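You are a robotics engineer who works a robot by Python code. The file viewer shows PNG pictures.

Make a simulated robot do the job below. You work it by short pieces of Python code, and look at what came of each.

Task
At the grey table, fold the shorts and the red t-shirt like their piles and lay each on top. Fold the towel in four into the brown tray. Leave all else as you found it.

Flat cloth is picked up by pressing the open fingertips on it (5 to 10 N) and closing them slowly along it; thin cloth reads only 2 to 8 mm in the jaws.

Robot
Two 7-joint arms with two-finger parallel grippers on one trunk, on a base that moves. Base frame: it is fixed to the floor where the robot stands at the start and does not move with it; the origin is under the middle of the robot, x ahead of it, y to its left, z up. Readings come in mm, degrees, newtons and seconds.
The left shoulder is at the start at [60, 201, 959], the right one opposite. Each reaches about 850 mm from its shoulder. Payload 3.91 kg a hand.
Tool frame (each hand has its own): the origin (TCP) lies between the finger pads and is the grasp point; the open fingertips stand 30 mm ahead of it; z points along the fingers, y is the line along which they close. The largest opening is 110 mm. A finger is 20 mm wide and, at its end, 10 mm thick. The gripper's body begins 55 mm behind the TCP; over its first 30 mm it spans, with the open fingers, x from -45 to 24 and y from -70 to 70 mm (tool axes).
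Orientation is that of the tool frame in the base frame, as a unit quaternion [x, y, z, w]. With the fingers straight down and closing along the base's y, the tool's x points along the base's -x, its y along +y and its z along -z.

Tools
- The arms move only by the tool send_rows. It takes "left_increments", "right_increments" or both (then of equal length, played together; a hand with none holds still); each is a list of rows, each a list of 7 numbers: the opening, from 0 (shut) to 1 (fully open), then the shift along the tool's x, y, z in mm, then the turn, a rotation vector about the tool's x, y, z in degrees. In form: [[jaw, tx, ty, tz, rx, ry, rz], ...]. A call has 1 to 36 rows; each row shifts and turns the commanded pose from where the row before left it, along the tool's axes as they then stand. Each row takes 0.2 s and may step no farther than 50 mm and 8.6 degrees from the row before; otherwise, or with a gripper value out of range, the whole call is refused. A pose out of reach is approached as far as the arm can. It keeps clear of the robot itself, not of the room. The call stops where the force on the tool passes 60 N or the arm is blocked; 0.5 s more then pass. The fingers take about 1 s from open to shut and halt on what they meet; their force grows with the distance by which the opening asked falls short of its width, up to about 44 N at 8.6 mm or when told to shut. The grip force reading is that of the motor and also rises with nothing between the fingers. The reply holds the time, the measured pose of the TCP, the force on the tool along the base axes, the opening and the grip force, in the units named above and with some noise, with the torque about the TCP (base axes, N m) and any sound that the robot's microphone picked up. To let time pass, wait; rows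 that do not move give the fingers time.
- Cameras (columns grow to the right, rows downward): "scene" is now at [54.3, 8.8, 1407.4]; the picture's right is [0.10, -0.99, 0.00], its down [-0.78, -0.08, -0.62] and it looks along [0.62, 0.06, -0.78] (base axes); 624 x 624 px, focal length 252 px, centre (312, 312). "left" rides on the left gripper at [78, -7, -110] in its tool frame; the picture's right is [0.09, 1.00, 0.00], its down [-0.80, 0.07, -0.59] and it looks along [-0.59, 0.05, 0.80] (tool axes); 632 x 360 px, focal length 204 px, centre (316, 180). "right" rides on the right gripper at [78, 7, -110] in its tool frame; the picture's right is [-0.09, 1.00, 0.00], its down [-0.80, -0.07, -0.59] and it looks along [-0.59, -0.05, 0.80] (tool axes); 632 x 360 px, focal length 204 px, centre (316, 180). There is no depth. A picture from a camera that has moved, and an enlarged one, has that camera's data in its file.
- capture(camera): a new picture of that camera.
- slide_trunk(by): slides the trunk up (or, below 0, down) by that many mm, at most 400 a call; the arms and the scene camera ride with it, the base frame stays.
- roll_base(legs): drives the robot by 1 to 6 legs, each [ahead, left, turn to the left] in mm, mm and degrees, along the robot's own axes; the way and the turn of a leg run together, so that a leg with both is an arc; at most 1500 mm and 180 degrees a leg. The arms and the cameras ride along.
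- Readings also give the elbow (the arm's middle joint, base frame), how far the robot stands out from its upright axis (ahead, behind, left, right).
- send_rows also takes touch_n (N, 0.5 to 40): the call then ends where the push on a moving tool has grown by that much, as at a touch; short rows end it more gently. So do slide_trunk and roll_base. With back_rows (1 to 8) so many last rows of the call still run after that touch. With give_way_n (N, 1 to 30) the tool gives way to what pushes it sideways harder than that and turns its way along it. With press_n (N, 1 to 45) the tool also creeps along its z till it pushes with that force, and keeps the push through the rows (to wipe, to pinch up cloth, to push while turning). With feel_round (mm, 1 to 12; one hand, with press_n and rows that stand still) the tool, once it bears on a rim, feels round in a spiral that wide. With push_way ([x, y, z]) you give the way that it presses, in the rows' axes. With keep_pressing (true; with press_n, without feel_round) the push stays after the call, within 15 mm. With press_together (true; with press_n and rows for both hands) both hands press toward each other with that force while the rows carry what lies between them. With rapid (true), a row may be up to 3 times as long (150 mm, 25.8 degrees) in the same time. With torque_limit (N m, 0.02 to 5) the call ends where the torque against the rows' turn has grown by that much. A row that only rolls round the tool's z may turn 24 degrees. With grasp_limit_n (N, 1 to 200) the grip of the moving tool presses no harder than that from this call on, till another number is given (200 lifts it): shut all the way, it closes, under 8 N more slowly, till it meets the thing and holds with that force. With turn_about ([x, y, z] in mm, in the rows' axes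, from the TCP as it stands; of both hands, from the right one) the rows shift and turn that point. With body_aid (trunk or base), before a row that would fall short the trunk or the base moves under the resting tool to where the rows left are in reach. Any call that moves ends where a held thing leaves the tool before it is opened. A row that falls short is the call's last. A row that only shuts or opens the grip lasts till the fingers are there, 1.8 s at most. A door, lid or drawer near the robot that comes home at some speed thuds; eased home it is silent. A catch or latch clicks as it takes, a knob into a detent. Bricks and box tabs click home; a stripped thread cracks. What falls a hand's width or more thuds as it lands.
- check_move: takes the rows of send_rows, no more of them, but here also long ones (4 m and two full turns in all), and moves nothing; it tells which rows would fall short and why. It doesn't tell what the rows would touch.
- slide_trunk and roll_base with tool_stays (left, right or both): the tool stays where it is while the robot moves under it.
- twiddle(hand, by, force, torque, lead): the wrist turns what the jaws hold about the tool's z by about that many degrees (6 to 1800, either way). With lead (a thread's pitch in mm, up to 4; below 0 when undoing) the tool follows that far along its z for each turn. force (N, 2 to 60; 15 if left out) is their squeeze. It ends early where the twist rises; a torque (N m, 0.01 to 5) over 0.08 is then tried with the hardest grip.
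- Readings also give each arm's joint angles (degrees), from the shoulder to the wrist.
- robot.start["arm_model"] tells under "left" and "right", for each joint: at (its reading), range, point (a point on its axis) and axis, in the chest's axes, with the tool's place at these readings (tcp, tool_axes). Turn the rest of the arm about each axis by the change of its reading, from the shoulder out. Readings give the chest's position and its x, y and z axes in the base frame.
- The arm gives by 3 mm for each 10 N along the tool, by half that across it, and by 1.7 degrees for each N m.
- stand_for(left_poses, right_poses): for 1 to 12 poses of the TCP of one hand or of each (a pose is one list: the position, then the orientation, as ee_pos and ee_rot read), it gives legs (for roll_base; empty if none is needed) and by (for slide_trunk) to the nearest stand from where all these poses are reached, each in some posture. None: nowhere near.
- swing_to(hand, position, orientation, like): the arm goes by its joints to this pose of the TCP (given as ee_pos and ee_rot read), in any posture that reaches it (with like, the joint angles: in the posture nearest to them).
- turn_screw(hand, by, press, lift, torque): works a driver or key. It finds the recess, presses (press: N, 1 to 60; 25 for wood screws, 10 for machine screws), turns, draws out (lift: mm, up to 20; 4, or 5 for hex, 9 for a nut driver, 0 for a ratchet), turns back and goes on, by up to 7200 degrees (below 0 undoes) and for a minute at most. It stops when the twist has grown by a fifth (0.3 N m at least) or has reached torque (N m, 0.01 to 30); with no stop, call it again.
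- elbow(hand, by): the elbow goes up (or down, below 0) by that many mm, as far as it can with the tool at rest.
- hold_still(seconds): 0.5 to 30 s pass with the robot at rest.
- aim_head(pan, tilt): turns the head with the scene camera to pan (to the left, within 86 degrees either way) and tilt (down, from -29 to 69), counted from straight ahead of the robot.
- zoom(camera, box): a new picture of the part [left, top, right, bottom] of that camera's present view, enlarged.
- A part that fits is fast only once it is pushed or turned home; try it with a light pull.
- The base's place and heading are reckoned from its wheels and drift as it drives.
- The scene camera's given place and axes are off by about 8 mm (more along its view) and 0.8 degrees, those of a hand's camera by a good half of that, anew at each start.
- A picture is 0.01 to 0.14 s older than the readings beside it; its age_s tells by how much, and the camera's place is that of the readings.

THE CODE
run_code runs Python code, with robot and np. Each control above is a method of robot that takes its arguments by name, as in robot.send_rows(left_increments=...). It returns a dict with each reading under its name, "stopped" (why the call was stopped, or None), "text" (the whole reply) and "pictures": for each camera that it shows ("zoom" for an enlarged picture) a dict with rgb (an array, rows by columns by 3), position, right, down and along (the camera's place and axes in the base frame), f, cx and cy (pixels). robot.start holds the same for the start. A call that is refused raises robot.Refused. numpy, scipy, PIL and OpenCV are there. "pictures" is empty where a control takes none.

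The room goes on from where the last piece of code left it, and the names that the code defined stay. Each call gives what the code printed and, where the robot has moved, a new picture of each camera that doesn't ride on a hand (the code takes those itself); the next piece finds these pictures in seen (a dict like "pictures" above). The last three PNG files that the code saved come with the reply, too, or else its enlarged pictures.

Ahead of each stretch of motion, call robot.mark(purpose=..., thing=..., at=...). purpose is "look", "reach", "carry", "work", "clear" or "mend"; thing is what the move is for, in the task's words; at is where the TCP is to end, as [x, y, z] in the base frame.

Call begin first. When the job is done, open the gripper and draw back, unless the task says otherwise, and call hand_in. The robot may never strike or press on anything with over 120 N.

Request:
begin()

```text
The code runs in /workdir/runs/start0.
t: 0.0
left_ee_pos: [483.1, 306.8, 936.1]
left_ee_rot: [0.001, 1.0, 0.0, 0.0]
left_ft_force: [0.0, 0.0, 0.0]
left_ft_torque: [0.0, 0.0, 0.0]
left_width: 109.9
left_grip_force: 0.1
left_joint angles: [-0.4, 22.5, -7.1, 87.2, -18.5, 69.2, 0.2]
left_elbow: [189.0, 308.0, 1253.0]
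right_ee_pos: [369.6, -75.1, 1011.5]
right_ee_rot: [0.0, 1.0, 0.0, 0.0]
right_ft_force: [0.0, 0.0, 0.0]
right_ft_torque: [0.0, 0.0, 0.0]
right_width: 109.9
right_grip_force: 0.0
right_joint angles: [-30.3, 14.7, 4.4, 99.4, -17.9, 78.2, 40.2]
right_elbow: [134.0, -273.0, 1281.0]
trunk travel left (down, up): [-403.0, 187.0]
robot x, y, heading: [1.7, 1.1, -0.1]
stands out: [530.0, 290.0, 380.0, 340.0]
chest position: [1.7, 0.4, 958.6]
chest axes: [[1.0, 0.0, -0.0017], [0.0, 1.0, -0.0004], [0.0017, 0.0004, 1.0]]
head pan, tilt: [5.7, 51.3]
at 0 s; pictures: scene
```

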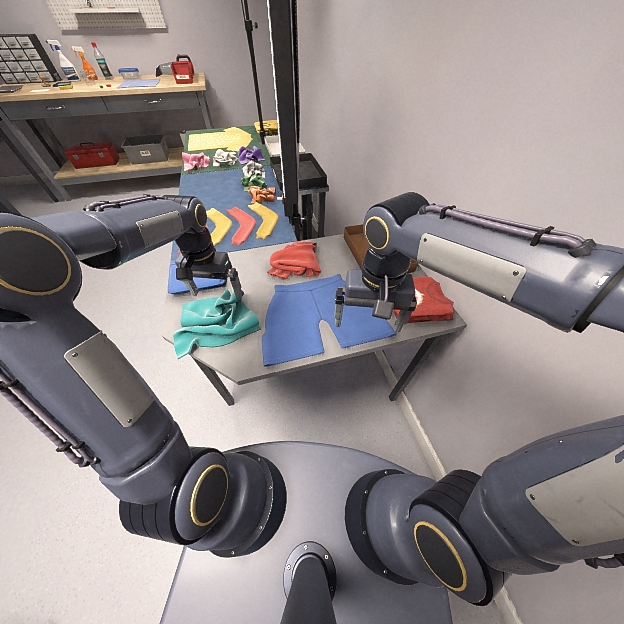

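```python
from PIL import Image
import json
print(robot.start.keys())
print(robot.start['arm_model'])
def save(p,name,scale=1):
    im=Image.fromarray(p['rgb'])
    if scale!=1: im=im.resize((int(im.width*scale),int(im.height*scale)),Image.LANCZOS)
    im.save(name)
r=robot.zoom(camera='scene',box=[150,150,480,480]); print(r['text']); Z0=r['pictures']['zoom']; save(Z0,'z0.png')
print({k:v for k,v in Z0.items() if k!='rgb'},Z0['rgb'].shape)
L0=robot.capture(camera='left')['pictures']['left']; save(L0,'l0.png',1.5)
R0=robot.capture(camera='right')['pictures']['right']; save(R0,'r0.png',1.5)
```

```text
dict_keys(['stopped', 'text', 't', 'left_ee_pos', 'left_ee_rot', 'left_ft_force', 'left_ft_torque', 'left_width', 'left_grip_force', 'left_joint angles', 'left_elbow', 'right_ee_pos', 'right_ee_rot', 'right_ft_force', 'right_ft_torque', 'right_width', 'right_grip_force', 'right_joint angles', 'right_elbow', 'trunk travel left (down, up)', 'robot x, y, heading', 'stands out', 'chest position', 'chest axes', 'head pan, tilt', 'pictures', 'arm_model'])
{'left': {'at': [-0.43, 22.49, -7.12, 87.17, -18.51, 69.19, 0.19], 'range': [[-129.0, 129.0], [-84.0, 118.0], [-147.0, 147.0], [2.0, 152.0], [-164.0, 164.0], [-115.0, 115.0], [-172.0, 172.0]], 'point': [[58.7, 145.9, -150.8], [58.4, 201.0, 0.4], [97.1, 232.8, 88.6], [187.2, 307.0, 294.4], [280.7, 306.6, 259.2], [479.3, 305.6, 184.6], [479.5, 305.7, 114.6]], 'axis': [[-0.0016, 0.3425, 0.9395], [0.0081, 0.9395, -0.3425], [-0.3811, -0.3137, -0.8697], [-0.1066, 0.9493, -0.2957], [-0.9361, 0.0045, 0.3519], [0.0054, 1.0, 0.0015], [-0.0036, -0.0015, 1.0]], 'slides': [False, False, False, False, False, False, False], 'tcp': [480.0, 305.9, -20.4], 'tool_axes': [[-1.0, 0.0021, -0.0036], [0.0021, 1.0, 0.0015], [0.0036, 0.0015, -1.0]]}, 'right':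 {'at': [-30.28, 14.72, 4.35, 99.38, -17.88, 78.16, 40.19], 'range': [[-129.0, 129.0], [-84.0, 118.0], [-147.0, 147.0], [2.0, 152.0], [-164.0, 164.0], [-115.0, 115.0], [-172.0, 172.0]], 'point': [[58.7, -146.6, -150.9], [58.4, -201.8, 0.2], [80.5, -223.3, 96.8], [132.1, -273.4, 322.3], [206.8, -210.3, 302.1], [365.6, -76.3, 259.2], [365.8, -76.2, 189.2]], 'axis': [[0.0016, 0.3433, -0.9392], [-0.5047, 0.8111, 0.2956], [0.2179, -0.2117, 0.9527], [-0.5666, 0.7674, 0.3001], [0.7485, 0.6316, -0.202], [-0.645, 0.7642, -0.0006], [0.0029, 0.0017, -1.0]], 'slides': [False, False, False, False, False, False, False], 'tcp': [366.2, -76.0, 54.2], 'tool_axes': [[-1.0, 0.0004, -0.0029], [0.0004, 1.0, 0.0017], [0.0029, 0.0017, -1.0]]}}
1.89 times; it has an f, cx and cy of its own
{'position': array([  54.3,    8.8, 1407.4]), 'right': array([ 9.94e-02, -9.95e-01,  3.00e-04]), 'down': array([-0.7771, -0.0778, -0.6246]), 'along': array([ 0.6215,  0.0619, -0.7809]), 'f': 477.4, 'cx': 306.3, 'cy': 306.3, 'age_s': 0.049} (624, 624, 3)
at 0 s; pictures: z0.png, l0.png, r0.png
```

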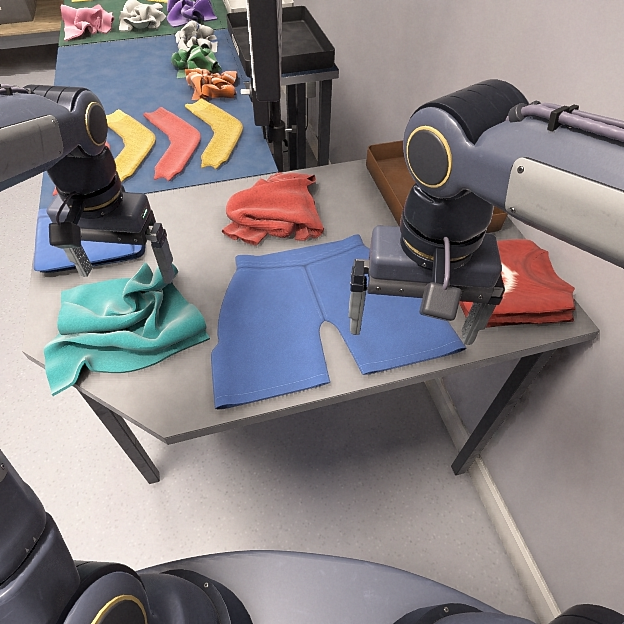

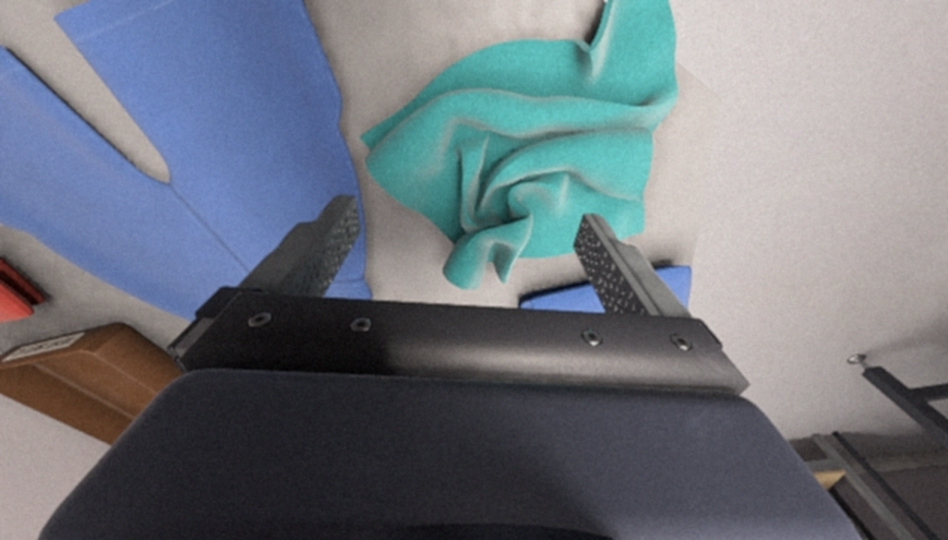

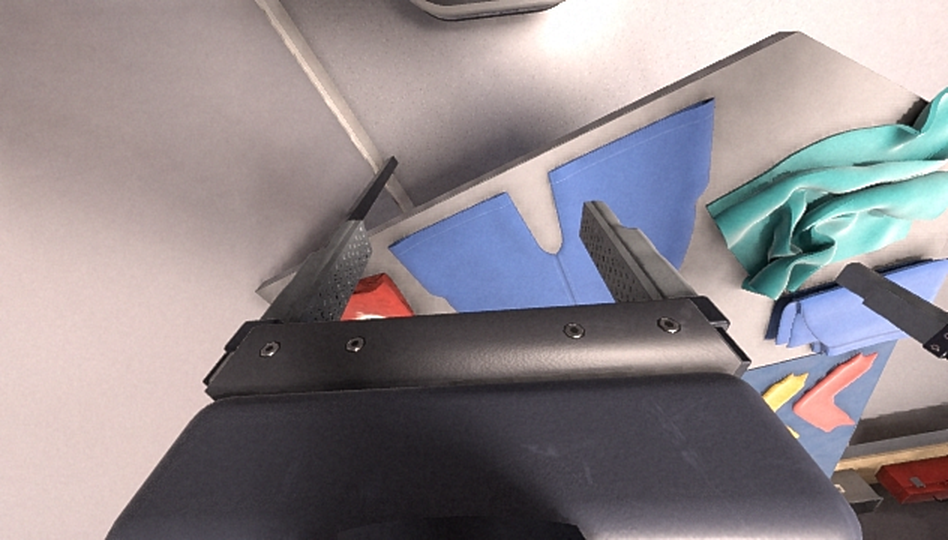

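```python
Z={}
for n,b in dict(a=[160,240,280,360],b=[250,225,340,315],c=[330,215,470,355]).items():
    Z[n]=robot.zoom(camera='scene',box=b)['pictures']['zoom']; save(Z[n],f'z_{n}.png',1.5)
```

```text
at 0 s; pictures: z_a.png, z_b.png, z_c.png
```

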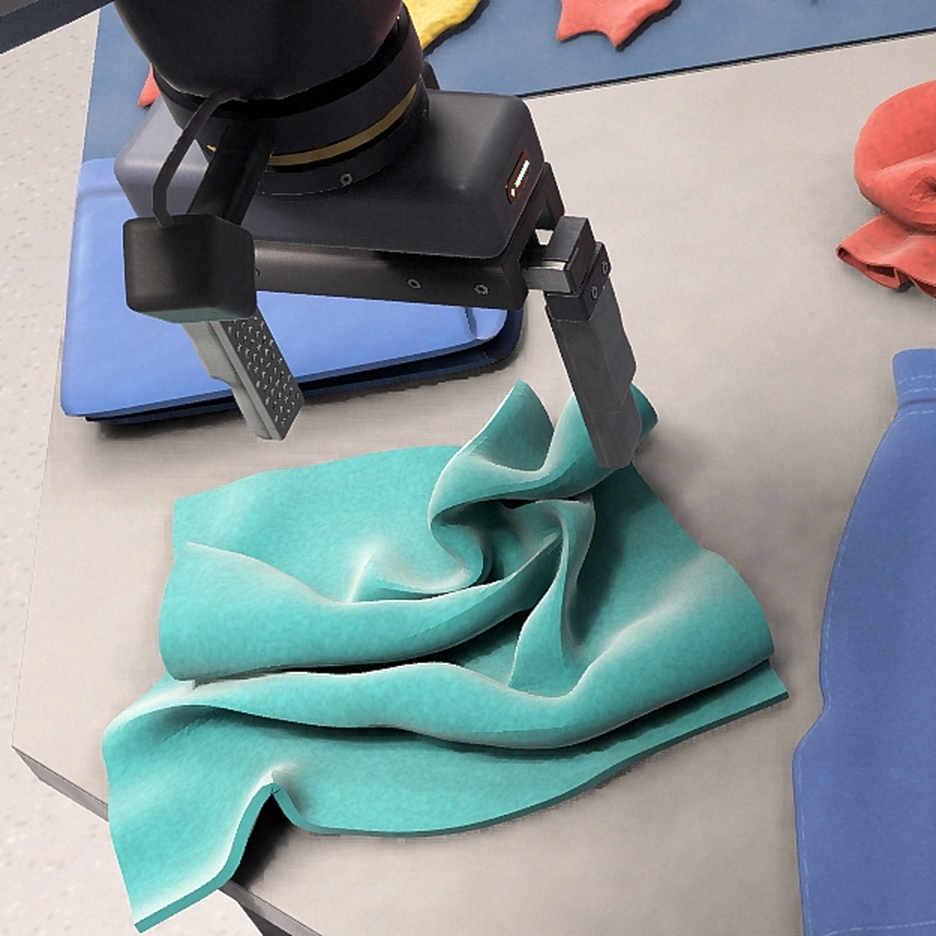

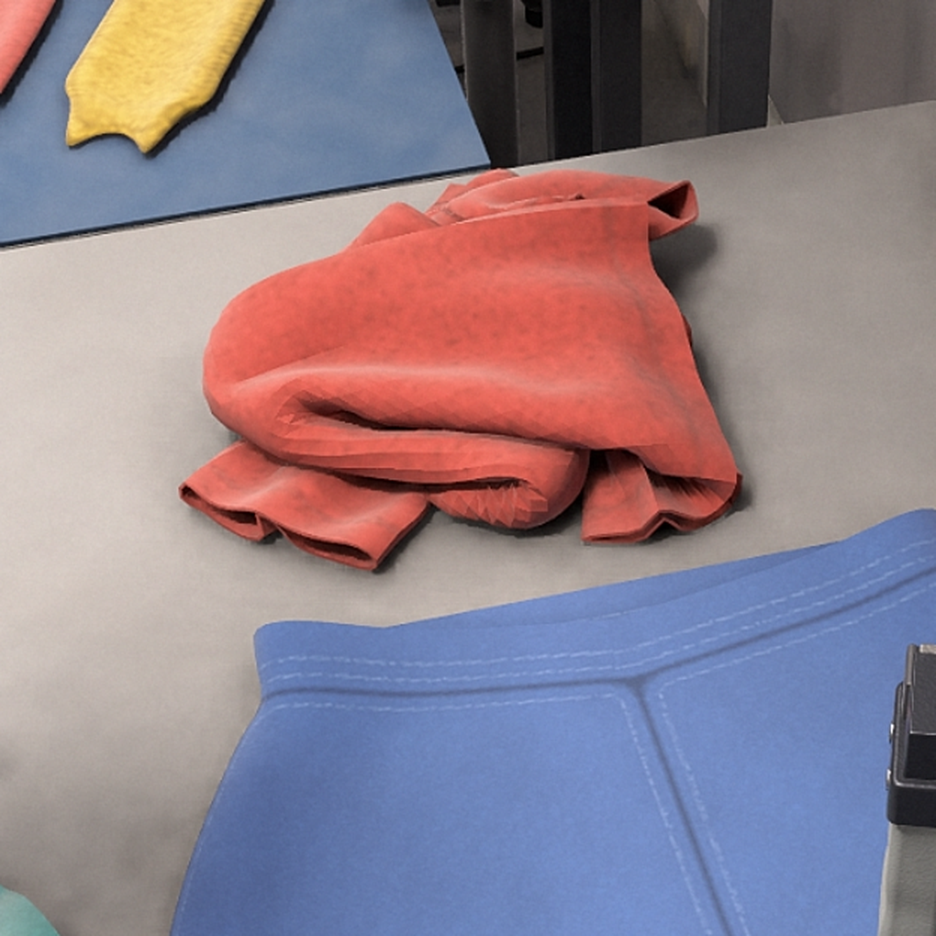

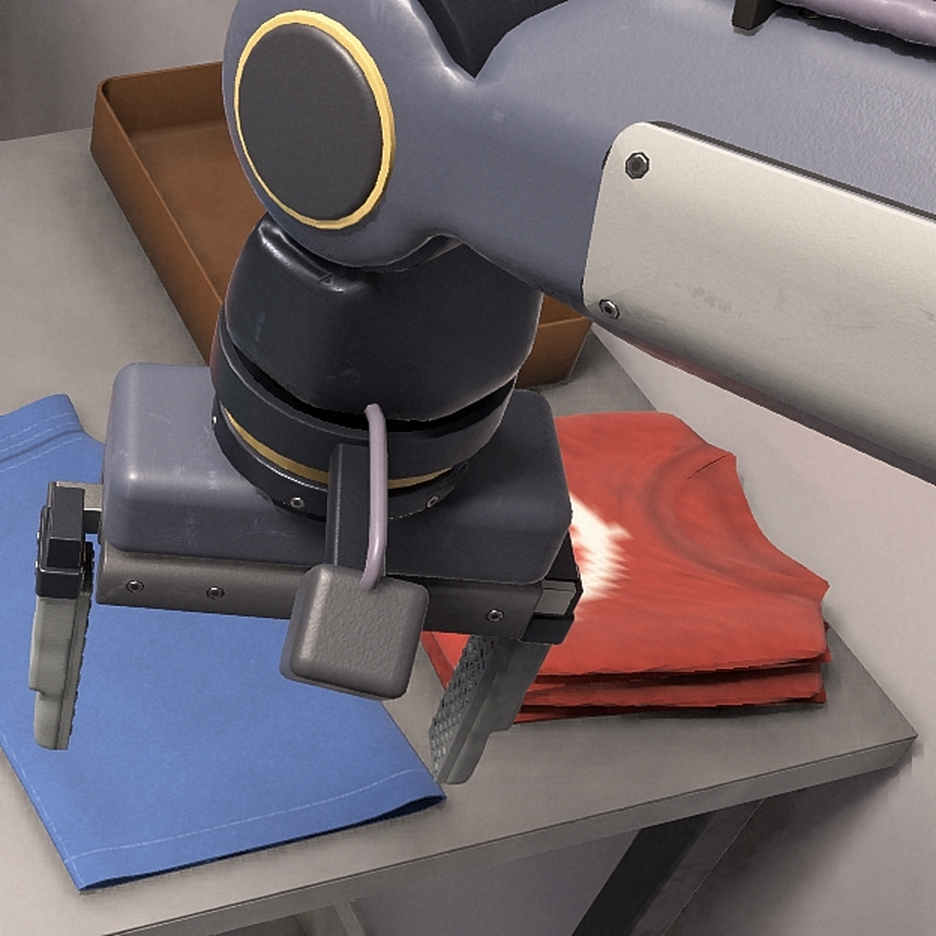

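```python
def ray(p,u,v):
    d=p['along']+p['right']*(u-p['cx'])/p['f']+p['down']*(v-p['cy'])/p['f']
    return np.array(p['position'],float),d/np.linalg.norm(d)
def tri(*obs):
    A=np.zeros((3,3));b=np.zeros(3);rs=[]
    for p,u,v in obs:
        o,d=ray(p,u,v);M=np.eye(3)-np.outer(d,d);A+=M;b+=M@o;rs.append((o,d))
    x=np.linalg.solve(A,b)
    return x,[round(float(np.linalg.norm(np.cross(x-o,d))),1) for o,d in rs]
def onz(p,u,v,z):
    o,d=ray(p,u,v);return o+d*(z-o[2])/d[2]
def proj(p,X):
    X=np.asarray(X,float)-p['position'];z=X@p['along']
    return np.stack([p['cx']+p['f']*(X@p['right'])/z,p['cy']+p['f']*(X@p['down'])/z],-1)
np.set_printoptions(precision=1,suppress=True,linewidth=150)
for n,a,b in [('LO',(216,408),(714,99)),('LI',(329,382),(549,172)),('RI',(362,374),(507,193)),('RO',(466,349),(389,246)),('crotch',(326,321),(553,254)),('tc',(168,437),(797,32)),('tr',(599,332),(255,291))]:
    print(n,*tri((Z0,*a),(R0,b[0]/1.5,b[1]/1.5)))
print(tri((Z0,326,321),(L0,168/1.5,182/1.5)))
print(tri((Z0,329,382),(L0,55/1.5,14/1.5)))
print(tri((Z0,326,321),(L0,168/1.5,182/1.5),(R0,553/1.5,254/1.5)))
```

```text
LO [359.2 171.5 767.3] [1.3, 1.3]
LI [421.2   9.5 763.3] [1.5, 1.5]
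RI [444.3 -40.4 757.9] [0.7, 0.7]
RO [ 499.9 -202.5  769.9] [0.5, 0.5]
crotch [546.   23.7 751.9] [1.1, 1.1]
tc [310.2 230.5 763.1] [1.3, 1.3]
tr [ 564.9 -430.6  760.6] [1.4, 1.4]
(array([534.4,  23.8, 766.9]), [1.3, 1.3])
(array([415.1,  11.2, 772.4]), [2.0, 2.0])
(array([535.9,  21.9, 764.5]), [2.2, 1.6, 1.8])
at 0 s; pictures: none, as the robot has not moved
```

```python
import cv2
from PIL import ImageDraw
def topview(p,z=760,x0=200,x1=1150,y0=-550,y1=600,s=1.0,grid=100,name=None,rot=0,org=(0,0)):
    # picture up = +x (of frame rotated by rot about org), picture left = +y
    H=int((x1-x0)*s);W=int((y1-y0)*s)
    xs=x1-(np.arange(H)+.5)/s; ys=y1-(np.arange(W)+.5)/s
    A,B=np.meshgrid(xs,ys,indexing='ij')
    c,sn=np.cos(np.radians(rot)),np.sin(np.radians(rot))
    X=np.stack([org[0]+c*A-sn*B,org[1]+sn*A+c*B,np.full_like(A,z)],-1)
    uv=proj(p,X).astype(np.float32)
    dep=(X-p['position'])@p['along']
    uv[dep<=0]=-100
    im=cv2.remap(p['rgb'],uv[...,0]-.5,uv[...,1]-.5,cv2.INTER_CUBIC)
    im=Image.fromarray(im);d=ImageDraw.Draw(im,'RGBA')
    if grid:
        for x in range(int(np.ceil(x0/grid))*grid,int(x1)+1,grid):
            d.line([(0,(x1-x)*s),(W,(x1-x)*s)],fill=(0,0,0,70));d.text((2,(x1-x)*s-11),str(x),fill=(255,255,0,255))
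        for y in range(int(np.ceil(y0/grid))*grid,int(y1)+1,grid):
            d.line([((y1-y)*s,0),((y1-y)*s,H)],fill=(0,0,0,70));d.text(((y1-y)*s+2,2),str(y),fill=(255,255,0,255))
    if name: im.save(name)
    return im
topview(Z0,name='t0.png');topview(R0,name='t1.png');topview(L0,name='t2.png')
```

```text
at 0 s; pictures: t0.png, t1.png, t2.png
```

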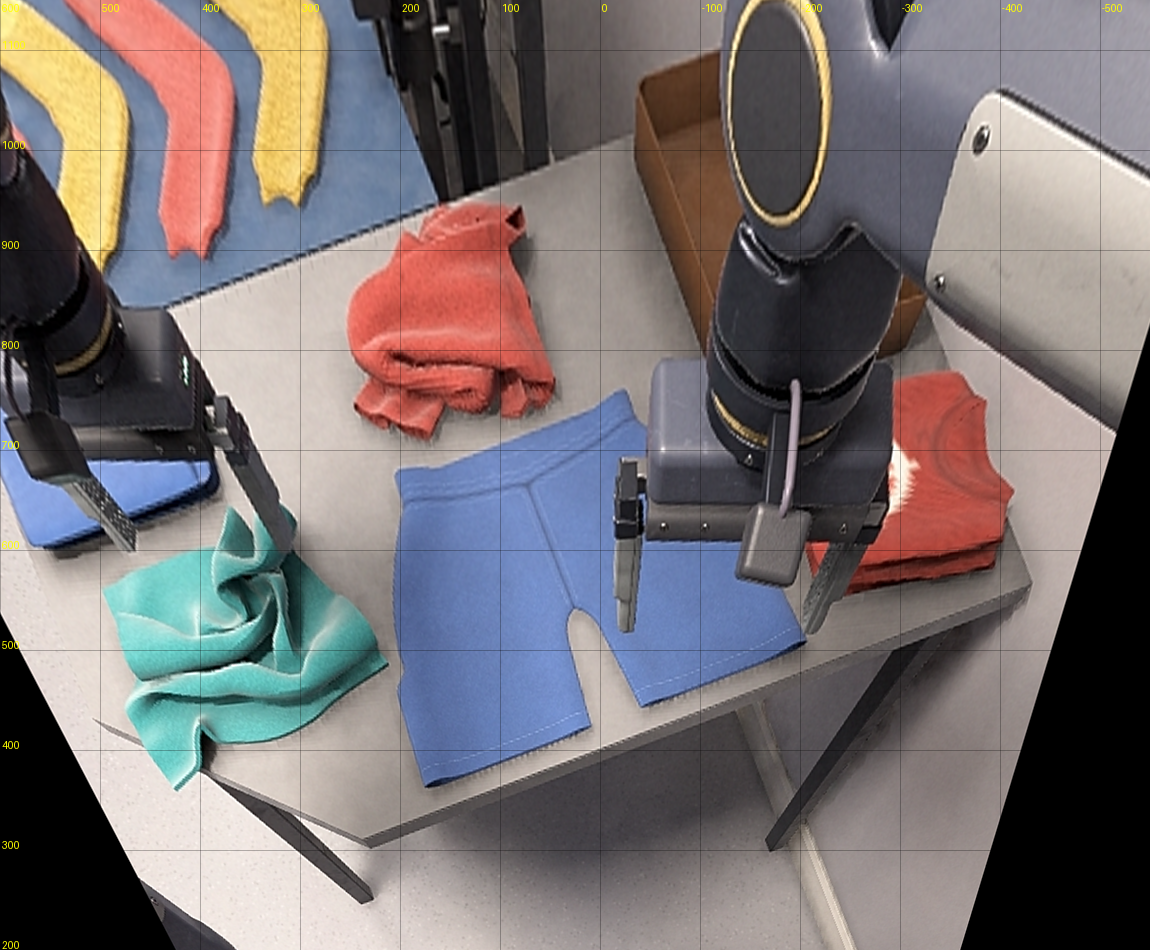

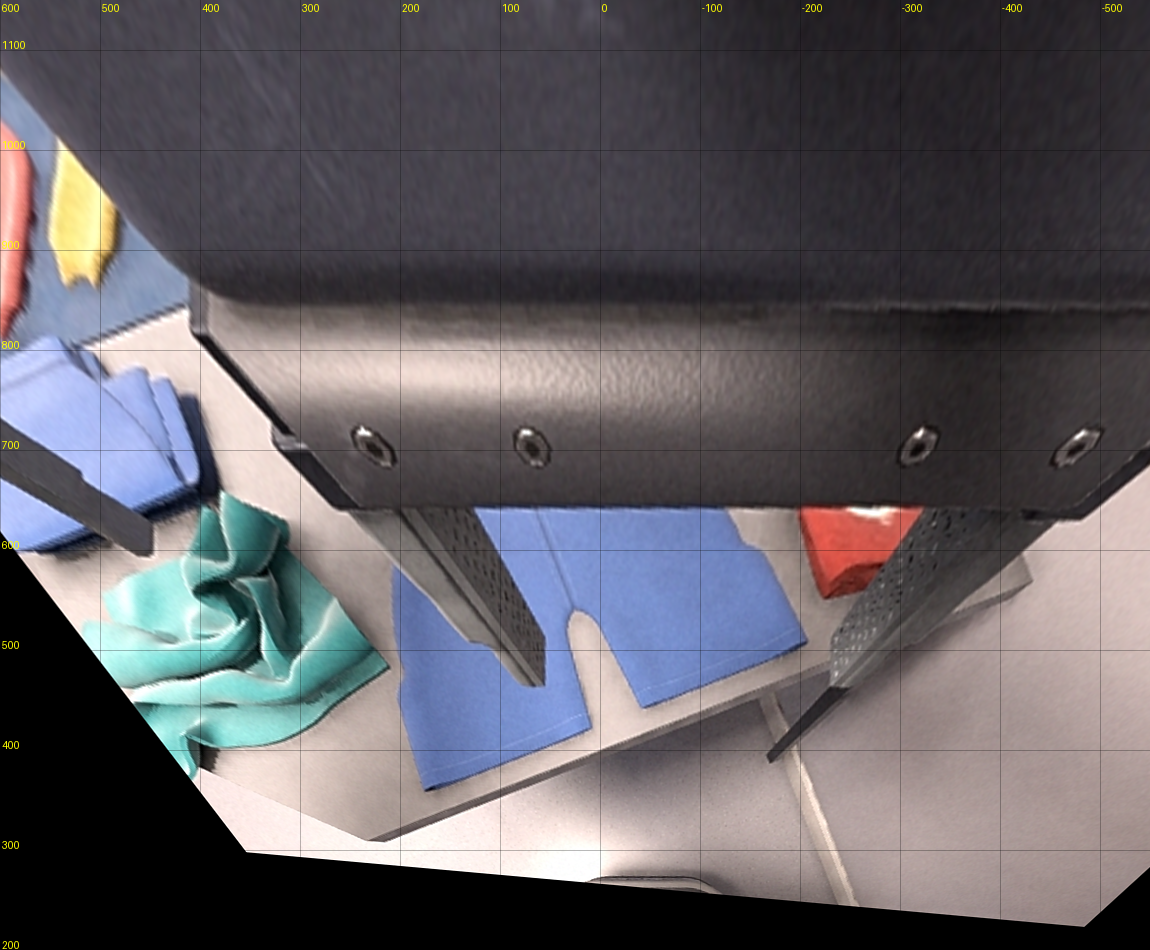

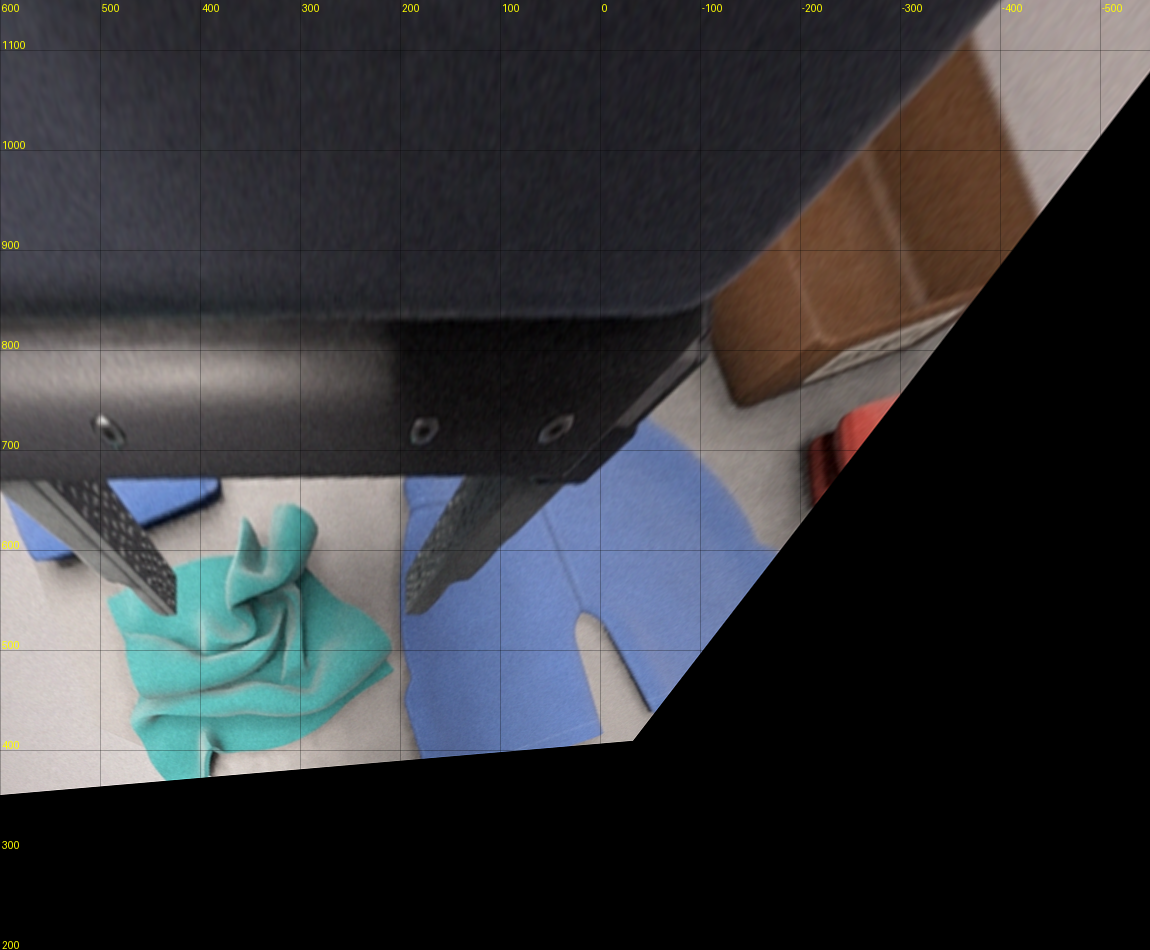

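```python
p=robot.zoom(camera='right',box=[500,140,632,260])['pictures']['zoom'];save(p,'a.png',1.5);print(p['rgb'].shape)
S0=robot.start['pictures']['scene']
for uv in [(404,400),(440,470),(520,620)]: print('wall base',onz(S0,*uv,0))
p=robot.zoom(camera='scene',box=[220,0,420,240])['pictures']['zoom'];save(p,'b.png',1.5)
p=robot.zoom(camera='left',box=[0,150,150,310])['pictures']['zoom'];save(p,'c.png',1.5)
print(robot.start['text'])
```

```text
(360, 632, 3)
wall base [ 599.6 -453.2    0. ]
wall base [ 277.3 -581.2    0. ]
wall base [-168.8 -769.1    0. ]
t: 0.0
left_ee_pos: [483.1, 306.8, 936.1]
left_ee_rot: [0.001, 1.0, 0.0, 0.0]
left_ft_force: [0.0, 0.0, 0.0]
left_ft_torque: [0.0, 0.0, 0.0]
left_width: 109.9
left_grip_force: 0.1
left_joint angles: [-0.4, 22.5, -7.1, 87.2, -18.5, 69.2, 0.2]
left_elbow: [189.0, 308.0, 1253.0]
right_ee_pos: [369.6, -75.1, 1011.5]
right_ee_rot: [0.0, 1.0, 0.0, 0.0]
right_ft_force: [0.0, 0.0, 0.0]
right_ft_torque: [0.0, 0.0, 0.0]
right_width: 109.9
right_grip_force: 0.0
right_joint angles: [-30.3, 14.7, 4.4, 99.4, -17.9, 78.2, 40.2]
right_elbow: [134.0, -273.0, 1281.0]
trunk travel left (down, up): [-403.0, 187.0]
robot x, y, heading: [1.7, 1.1, -0.1]
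stands out: [530.0, 290.0, 380.0, 340.0]
chest position: [1.7, 0.4, 958.6]
chest axes: [[1.0, 0.0, -0.0017], [0.0, 1.0, -0.0004], [0.0017, 0.0004, 1.0]]
head pan, tilt: [5.7, 51.3]
at 0 s; pictures: a.png, b.png, c.png
```

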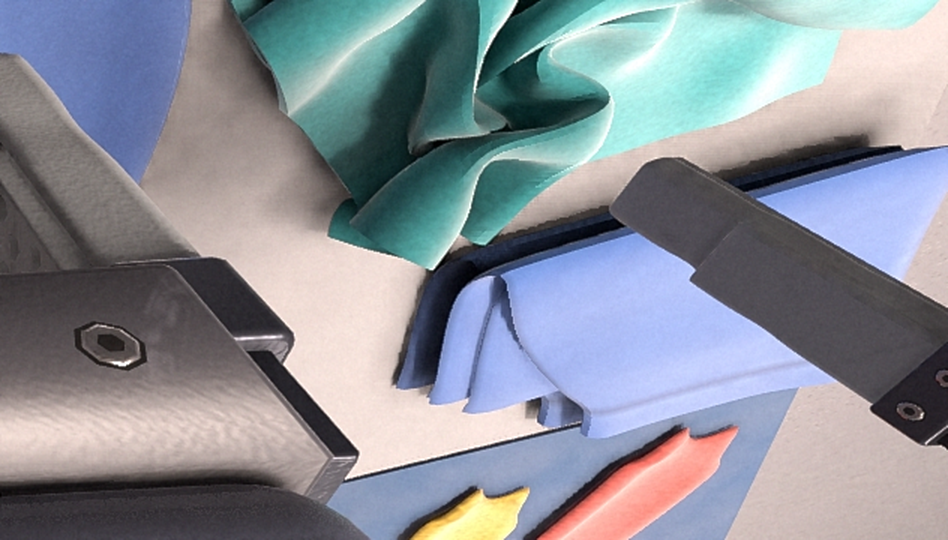

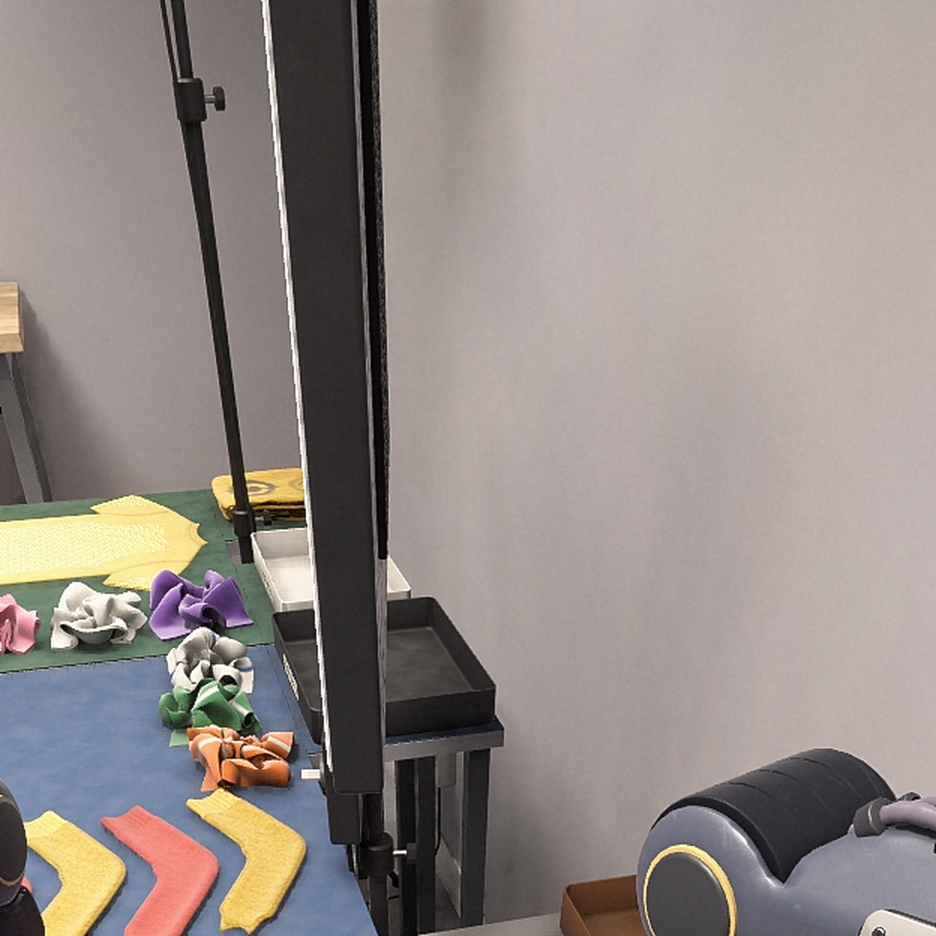

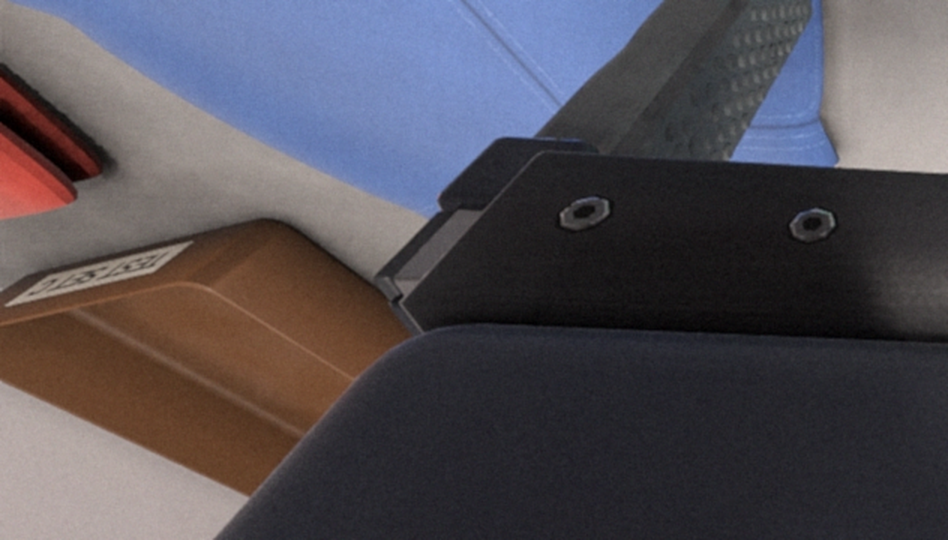

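```python
from scipy.spatial.transform import Rotation as Rot, Slerp
TA=21.3
RT=Rot.from_euler('z',TA,degrees=True)
def W(p): return RT.apply(np.array(p,float))          # table frame -> base
def T(p): return RT.inv().apply(np.array(p,float))    # base -> table frame
DOWN=Rot.from_quat([0,1,0,0])
def ori(yaw=0,lean=0,ldir=0):
    """table-frame orientation: fingers down, turned by yaw; then fingers lean by 'lean' deg toward direction ldir (0=+u, 90=+v)"""
    R=Rot.from_euler('z',yaw,degrees=True)*DOWN
    ax=np.array([np.sin(np.radians(ldir)),-np.cos(np.radians(ldir)),0])
    return Rot.from_rotvec(ax*np.radians(lean))*R
print(ori(0,30,0).apply([0,0,1]),ori(0,30,90).apply([0,0,1]))
ST=dict(robot.start)
def upd(r):
    for k,v in r.items():
        if k not in('pictures',): ST[k]=v
    return r
def cur(h):
    return T(ST[h+'_ee_pos']),RT.inv()*Rot.from_quat(ST[h+'_ee_rot'])
def tip2tcp(p,R): return np.array(p,float)-R.apply([0,0,30])
def rows_from(p0,R0,seq):
    rows=[]
    for p,R,j in seq:
        d=R0.inv().apply(np.array(p,float)-p0); rv=(R0.inv()*R).as_rotvec(degrees=True)
        rows.append([float(np.clip(j,0,1))]+[round(float(x),3) for x in d]+[round(float(x),3) for x in rv]); p0=np.array(p,float);R0=R
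    return rows
def virt(seq,stand):
    """poses as they would be for the present stand if the robot stood at stand=(u,v,heading in table frame,trunk rise)"""
    x,y,h=ST['robot x, y, heading']; pc=T([x,y,0]); hc=h-TA
    Rd=Rot.from_euler('z',hc-stand[2],degrees=True)
    return [(pc+Rd.apply(np.array(p,float)-[stand[0],stand[1],stand[3]]),Rd*R,j) for p,R,j in seq]
def chk(L=None,R=None,stand=None):
    kw={}
    for h,s in(('left',L),('right',R)):
        if s is not None:
            if stand is not None: s=virt(s,stand)
            kw[h+'_increments']=rows_from(*cur(h),s)
    return robot.check_move(**kw)
for n,p in dict(WL=(680,200),HL=(362,172),WR=(757,-25),HR=(505,-205),cr=(538,22),pile=(690,500),tp=(650,-290)).items(): print(n,T([*p,0]))
def foldseq(a,b,h,yaw,l0,l1,ld,n=6):
    a=np.array(a,float);b=np.array(b,float);s=[]
    R=ori(yaw,l0,ld); s.append((tip2tcp(a+[0,0,80],R),R,.5))
    for t in np.linspace(0,1,n+1):
        R=ori(yaw,l0+(l1-l0)*t,ld)
        p=a+(b-a)*(1-np.cos(np.pi*t))/2+[0,0,h*np.sin(np.pi*t)]
        s.append((tip2tcp(p,R),R,0))
    return s
r=chk(L=foldseq((685,-65,762),(680,-285,770),90,0,0,0,-90),R=foldseq((420,15,762),(420,-355,770),150,0,0,0,-90),stand=(100,-60,-20,100))
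print(r)
```

```text
[ 0.5  0.  -0.9] [ 0.   0.5 -0.9]
WL [706.2 -60.7   0. ]
HL [399.8  28.8   0. ]
WR [ 696.2 -298.3    0. ]
HR [ 396.  -374.4    0. ]
cr [ 509.2 -174.9    0. ]
pile [824.5 215.2   0. ]
tp [ 500.3 -506.3    0. ]
{'stopped': None, 'text': 'every row is in reach', 'every row is in reach': '', 'pictures': {}}
at 0 s; pictures: scene
```

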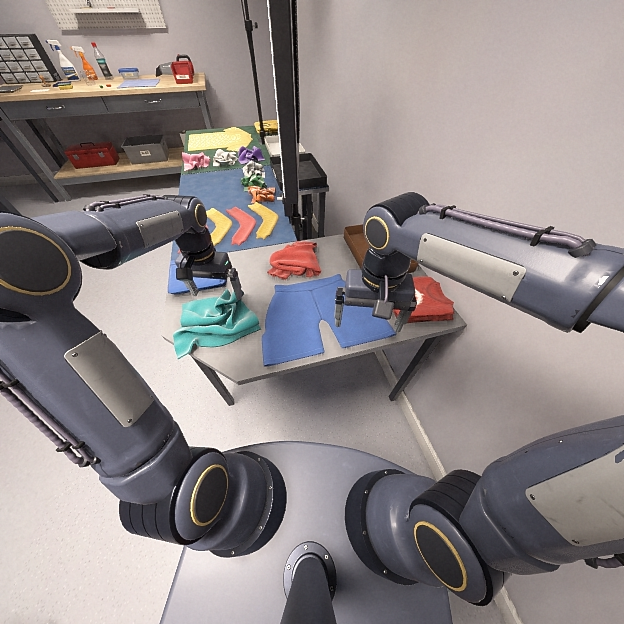

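```python
R_=ori(0)
print(chk(L=[((500,-150,850),R_,1)],R=[((500,-170,850),R_,1)],stand=(100,-150,0,0))['text'])
print(chk(L=[((700,-50,850),R_,1)],R=[((400,30,850),R_,1)],stand=(100,-170,0,0))['text'])
AM=robot.start['arm_model']
def fk(h,q):
    m=AM[h];R=np.eye(3);t=np.zeros(3);pts=[];axs=[]
    for i in range(7):
        a=np.array(m['axis'][i]);a=a/np.linalg.norm(a);p=np.array(m['point'][i])
        pts.append(R@p+t);axs.append(R@a)
        Ri=Rot.from_rotvec(a*np.radians(q[i]-m['at'][i])).as_matrix()
        t=R@(p-Ri@p)+t;R=R@Ri
    return R@np.array(m['tcp'])+t,R@np.array(m['tool_axes']).T,np.array(pts),np.array(axs)
def ik(h,p,Rm,q0,it=60):
    q=np.array(q0,float);rg=np.array(AM[h]['range'])
    for k in range(it):
        x,R,pts,axs=fk(h,q)
        e=np.r_[p-x,200*Rot.from_matrix(Rm@R.T).as_rotvec()]
        if np.linalg.norm(e)<.3: break
        J=np.vstack([np.cross(axs,x-pts).T,200*axs.T])
        dq=J.T@np.linalg.solve(J@J.T+100*np.eye(6),e)
        dq=np.degrees(dq);dq*=min(1,15/np.abs(dq).max())
        q=np.clip(q+dq,rg[:,0]+1,rg[:,1]-1)
    return q,np.linalg.norm(e),pts,x,R
def simarm(h,seq,stand,q0=None):
    q=np.array(q0 if q0 is not None else ST[h+'_joint angles']);out=[]
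    Rs=Rot.from_euler('z',stand[2],degrees=True);o=np.array([stand[0],stand[1],958.6+stand[3]])
    for p,R,j in seq:
        q,e,pts,x,Rm=ik(h,Rs.inv().apply(np.array(p)-o),(Rs.inv()*R).as_matrix(),q)
        P=Rs.apply(np.array([pts[1],pts[3],pts[5],x-Rm[:,2]*70]))+o
        out.append((q,e,P))
    return out
def segd(P,Q):
    s=np.linspace(0,1,12)[:,None]
    a=np.vstack([P[i]+(P[i+1]-P[i])*s for i in range(3)]);b=np.vstack([Q[i]+(Q[i+1]-Q[i])*s for i in range(3)])
    return np.linalg.norm(a[:,None]-b[None],axis=-1).min()
def rep(L,R,stand):
    a=simarm('left',L,stand);b=simarm('right',R,stand)
    print(stand,'err',round(max(x[1] for x in a+b)),'gap',[round(segd(x[2],y[2])) for x,y in zip(a,b)],'elbow v',round(min(y[2][1,1] for y in b)),'q4',round(min(x[0][3] for x in a+b)),round(max(x[0][3] for x in a+b)),'q6',round(max(abs(x[0][5]) for x in a+b)),'q7',round(max(abs(x[0][6]) for x in a+b)))
for yaw,l in((0,25),(90,35)):
  Ls=foldseq((685,-70,762),(680,-285,770),90,yaw,l if yaw else 0,-l,-90);Rs_=foldseq((425,15,762),(425,-355,770),150,-yaw,l if yaw else 0,-l,-90)
  for s in [(100,-60,-20,0),(100,-60,-20,100),(120,-100,-10,100),(120,-120,0,100),(120,-120,0,180),(150,0,-25,100),(120,-60,0,100)]: rep(Ls,Rs_,s)
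```

```text
left hand would fall short: row 1 (row 1: the arm would meet the other arm; short by 53.0 mm and 0.0 degrees; the last pose is in reach with the trunk moved by -150.0 mm; with body_aid the robot looks for a place from which the rows are in reach)
right hand would fall short: row 1 (row 1: the arm would meet the other arm; short by 23.0 mm and 0.0 degrees; another posture of the arm reaches the last pose; with body_aid the robot looks for a place from which the rows are in reach)
right hand would fall short: row 1 (row 1: the arm would meet the other arm; short by 25.0 mm and 0.0 degrees; another posture of the arm reaches the last pose; with body_aid the robot looks for a place from which the rows are in reach)
(100, -60, -20, 0) err 139 gap [105, 122, 114, 126, 160, 190, 194, 194] elbow v -468 q4 3 108 q6 114 q7 60
(100, -60, -20, 100) err 187 gap [125, 134, 135, 147, 165, 196, 209, 194] elbow v -516 q4 3 115 q6 114 q7 62
(120, -100, -10, 100) err 155 gap [121, 127, 128, 143, 161, 193, 212, 191] elbow v -539 q4 3 127 q6 112 q7 71
(120, -120, 0, 100) err 182 gap [119, 121, 122, 126, 149, 180, 172, 213] elbow v -538 q4 3 134 q6 114 q7 76
(120, -120, 0, 180) err 201 gap [120, 109, 118, 139, 155, 183, 196, 273] elbow v -586 q4 3 136 q6 114 q7 77
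(150, 0, -25, 100) err 167 gap [142, 150, 158, 178, 193, 217, 232, 211] elbow v -474 q4 3 121 q6 114 q7 64
(120, -60, 0, 100) err 248 gap [133, 131, 134, 128, 154, 152, 207, 275] elbow v -482 q4 3 132 q6 114 q7 74
(100, -60, -20, 0) err 200 gap [56, 64, 67, 90, 116, 168, 205, 242] elbow v -455 q4 3 108 q6 114 q7 151
(100, -60, -20, 100) err 235 gap [67, 77, 77, 102, 118, 162, 215, 272] elbow v -517 q4 3 115 q6 114 q7 153
(120, -100, -10, 100) err 208 gap [68, 80, 73, 96, 115, 157, 204, 268] elbow v -545 q4 3 127 q6 114 q7 158
(120, -120, 0, 100) err 243 gap [76, 83, 74, 91, 104, 154, 205, 298] elbow v -543 q4 3 134 q6 114 q7 161
(120, -120, 0, 180) err 286 gap [83, 93, 77, 91, 114, 155, 246, 358] elbow v -622 q4 3 136 q6 114 q7 161
(150, 0, -25, 100) err 226 gap [69, 81, 91, 124, 137, 179, 230, 298] elbow v -471 q4 3 121 q6 114 q7 158
(120, -60, 0, 100) err 320 gap [89, 92, 89, 104, 115, 181, 272, 357] elbow v -476 q4 3 133 q6 114 q7 162
at 0 s; pictures: scene
```

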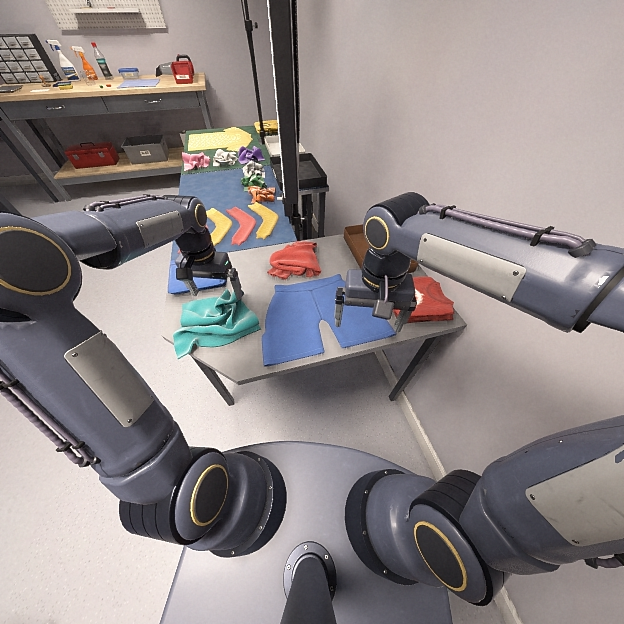

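```python
def smooth(seq,h,stand,n=4):
    p0,R0=cur(h)
    x,y,hd=ST['robot x, y, heading']; pc=T([x,y,0]); Rd=Rot.from_euler('z',stand[2]-(hd-TA),degrees=True)
    p0=Rd.apply(p0-pc)+[stand[0],stand[1],stand[3]];R0=Rd*R0
    sl=Slerp([0,1],Rot.concatenate([R0,seq[0][1]]))
    return [(p0+(seq[0][0]-p0)*t,sl(t),1) for t in np.arange(1,n)/n]+seq
for s in [(120,-100,-10,0),(120,-100,-10,80),(140,-120,-10,40),(140,-80,-20,40)]:
  for yl,yr in((90,-90),(-90,90)):
    Ls=foldseq((675,-68,762),(670,-287,770),90,yl,35,0,-90);Rs_=foldseq((432,18,762),(430,-360,770),150,yr,0,-45,-90)
    Ls=smooth(Ls,'left',s);Rs_=smooth(Rs_,'right',s)
    print(yl,yr,end=' ');rep(Ls,Rs_,s)
    print('   q7',[round(x[0][6]) for x in simarm('left',Ls,s)],[round(x[0][6]) for x in simarm('right',Rs_,s)])
    print('   ',chk(Ls,Rs_,s)['text'])
```

```text
90 -90 (120, -100, -10, 0) err 0 gap [312, 247, 189, 134, 143, 160, 190, 233, 265, 275, 281] elbow v -482 q4 48 119 q6 73 q7 145
   q7 [21, 42, 61, 78, 70, 81, 94, 106, 115, 122, 125] [69, 97, 122, 145, 145, 140, 128, 107, 78, 51, 32]
    every row is in reach
-90 90 (120, -100, -10, 0) err 0 gap [315, 256, 207, 166, 168, 196, 226, 253, 265, 275, 281] elbow v -564 q4 48 119 q6 72 q7 123
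   q7 [-18, -40, -62, -82, -87, -77, -66, -56, -48, -44, -42] [26, 13, -1, -17, -13, -20, -33, -60, -92, -112, -123]
    every row is in reach
90 -90 (120, -100, -10, 80) err 0 gap [313, 252, 192, 143, 151, 170, 202, 240, 265, 275, 281] elbow v -551 q4 49 124 q6 70 q7 144
   q7 [21, 40, 56, 70, 62, 74, 87, 100, 110, 118, 123] [70, 98, 122, 144, 144, 139, 127, 104, 73, 50, 36]
    every row is in reach
-90 90 (120, -100, -10, 80) err 0 gap [316, 259, 218, 170, 185, 200, 237, 253, 265, 275, 281] elbow v -621 q4 49 124 q6 68 q7 111
   q7 [-18, -40, -63, -84, -88, -79, -68, -57, -49, -45, -42] [27, 14, 2, -13, -9, -14, -27, -52, -82, -100, -111]
    every row is in reach
90 -90 (140, -120, -10, 40) err 0 gap [311, 247, 179, 125, 133, 151, 197, 239, 265, 275, 281] elbow v -529 q4 60 127 q6 71 q7 148
   q7 [21, 40, 57, 71, 62, 74, 88, 101, 111, 118, 123] [71, 99, 125, 148, 148, 143, 132, 109, 77, 48, 30]
    every row is in reach
-90 90 (140, -120, -10, 40) err 0 gap [314, 255, 210, 150, 158, 179, 232, 253, 265, 275, 281] elbow v -617 q4 60 127 q6 70 q7 116
   q7 [-19, -42, -65, -87, -91, -81, -69, -58, -49, -44, -41] [28, 15, 3, -11, -8, -13, -25, -52, -86, -106, -116]
    every row is in reach
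90 -90 (140, -80, -20, 40) err 0 gap [319, 252, 181, 124, 133, 155, 208, 247, 265, 275, 281] elbow v -517 q4 63 118 q6 70 q7 142
   q7 [21, 40, 56, 70, 59, 73, 89, 103, 114, 121, 125] [69, 96, 121, 142, 142, 136, 124, 101, 75, 53, 39]
    right hand would fall short: row 5, 6 (row 5: the arm would meet the robot's body; short by 75.0 mm and 0.0 degrees; another posture of the arm reaches the last pose; with body_aid the robot looks for a place from which the rows are in reach)
-90 90 (140, -80, -20, 40) err 0 gap [319, 265, 211, 147, 153, 179, 238, 253, 265, 275, 281] elbow v -595 q4 63 118 q6 70 q7 110
   q7 [-18, -40, -65, -88, -93, -82, -69, -56, -46, -41, -38] [26, 12, -1, -17, -14, -20, -34, -58, -84, -100, -110]
    right hand would fall short: row 5, 6 (row 5: the arm would meet the robot's body; short by 75.0 mm and 0.0 degrees; another posture of the arm reaches the last pose; with body_aid the robot looks for a place from which the rows are in reach)
at 0 s; pictures: scene
```

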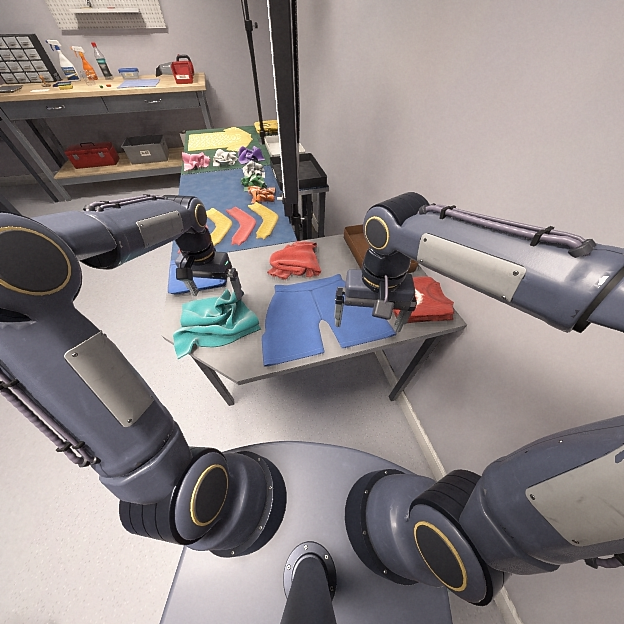

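```python
print('legs',T(onz(Z0,459,472,0)),T(onz(Z0,155,481,0)))
def leg_to(u,v,hd):
    x,y,h=ST['robot x, y, heading'];d=W([u,v,0])[:2]-[x,y];th=np.radians(hd+TA-h);c,s=np.cos(np.radians(h)),np.sin(np.radians(h))
    d=np.array([c*d[0]+s*d[1],-s*d[0]+c*d[1]])
    if abs(th)>1e-3:
        V=np.array([[np.sin(th),-(1-np.cos(th))],[1-np.cos(th),np.sin(th)]])/th;d=np.linalg.solve(V,d)
    return [float(d[0]),float(d[1]),float(np.degrees(th))]
def stand():
    x,y,h=ST['robot x, y, heading'];p=T([x,y,0]);return (round(p[0],1),round(p[1],1),round(h-TA,1),round(ST['chest position'][2]-958.6,1))
def mark(purpose,thing,at): robot.mark(purpose=purpose,thing=thing,at=[float(x) for x in W(at)])
def tv(p,name,z=760,box=(330,1000,-660,360),s=1.0,grid=50):
    return topview(p,z=z,x0=box[0],x1=box[1],y0=box[2],y1=box[3],s=s,grid=grid,name=name,rot=TA)
def zbox(pts,cam='scene',pad=6):
    p=robot.capture(camera=cam)['pictures'][cam];uv=proj(p,W(pts));H,Wd=p['rgb'].shape[:2]
    b=[max(0,uv[:,0].min()-pad),max(0,uv[:,1].min()-pad),min(Wd,uv[:,0].max()+pad),min(H,uv[:,1].max()+pad)]
    return robot.zoom(camera=cam,box=[int(x) for x in b])['pictures']['zoom']
def zreg(u0,u1,v0,v1,z0=760,z1=790,cam='scene'):
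    return zbox([(u,v,z) for u in(u0,u1) for v in(v0,v1) for z in(z0,z1)],cam)
lg=leg_to(115,-100,-10);print(lg)
mark('reach','the shorts',(425,18,792))
r=upd(robot.roll_base(legs=[lg]));print(r['text']);print(stand())
Z1=zreg(370,940,-600,320);save(Z1,'a.png',1.5)
L1=robot.capture(camera='left')['pictures']['left']; save(L1,'b.png',1.5)
R1=robot.capture(camera='right')['pictures']['right']; save(R1,'c.png',1.5)
```

```text
legs [ 412.7 -580.6    0. ] [627.4 286.7   0. ]
[136.19491048099954, -66.18810605316509, 11.4]
t: 1.7
left_ee_pos: [554.1, 342.8, 936.2]
left_ee_rot: [-0.098, 0.995, 0.0, -0.001]
left_ft_force: [-0.1, -0.1, 0.0]
left_ft_torque: [0.0, -0.02, 0.0]
left_width: 109.9
left_grip_force: 0.0
left_joint angles: [-0.4, 22.5, -7.1, 87.1, -18.5, 69.3, 0.1]
left_elbow: [266.0, 285.0, 1252.0]
right_ee_pos: [518.0, -54.2, 1011.4]
right_ee_rot: [-0.098, 0.995, 0.0, -0.001]
right_ft_force: [0.5, -0.4, 0.5]
right_ft_torque: [0.04, 0.06, 0.01]
right_width: 109.9
right_grip_force: 0.0
right_joint angles: [-30.3, 14.8, 4.4, 99.3, -17.9, 78.2, 40.2]
right_elbow: [326.0, -294.0, 1281.0]
trunk travel left (down, up): [-403.0, 187.0]
robot x, y, heading: [141.9, -50.7, 11.4]
stands out: [530.0, 290.0, 380.0, 340.0]
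chest position: [142.5, -52.9, 958.6]
chest axes: [[0.9803, 0.1973, -0.0019], [-0.1973, 0.9804, -0.0004], [0.0018, 0.0007, 1.0]]
head pan, tilt: [5.7, 51.2]
(np.float64(113.8), np.float64(-98.8), -9.9, 0.0)
at 2 s; pictures: scene, a.png, b.png, c.png
```

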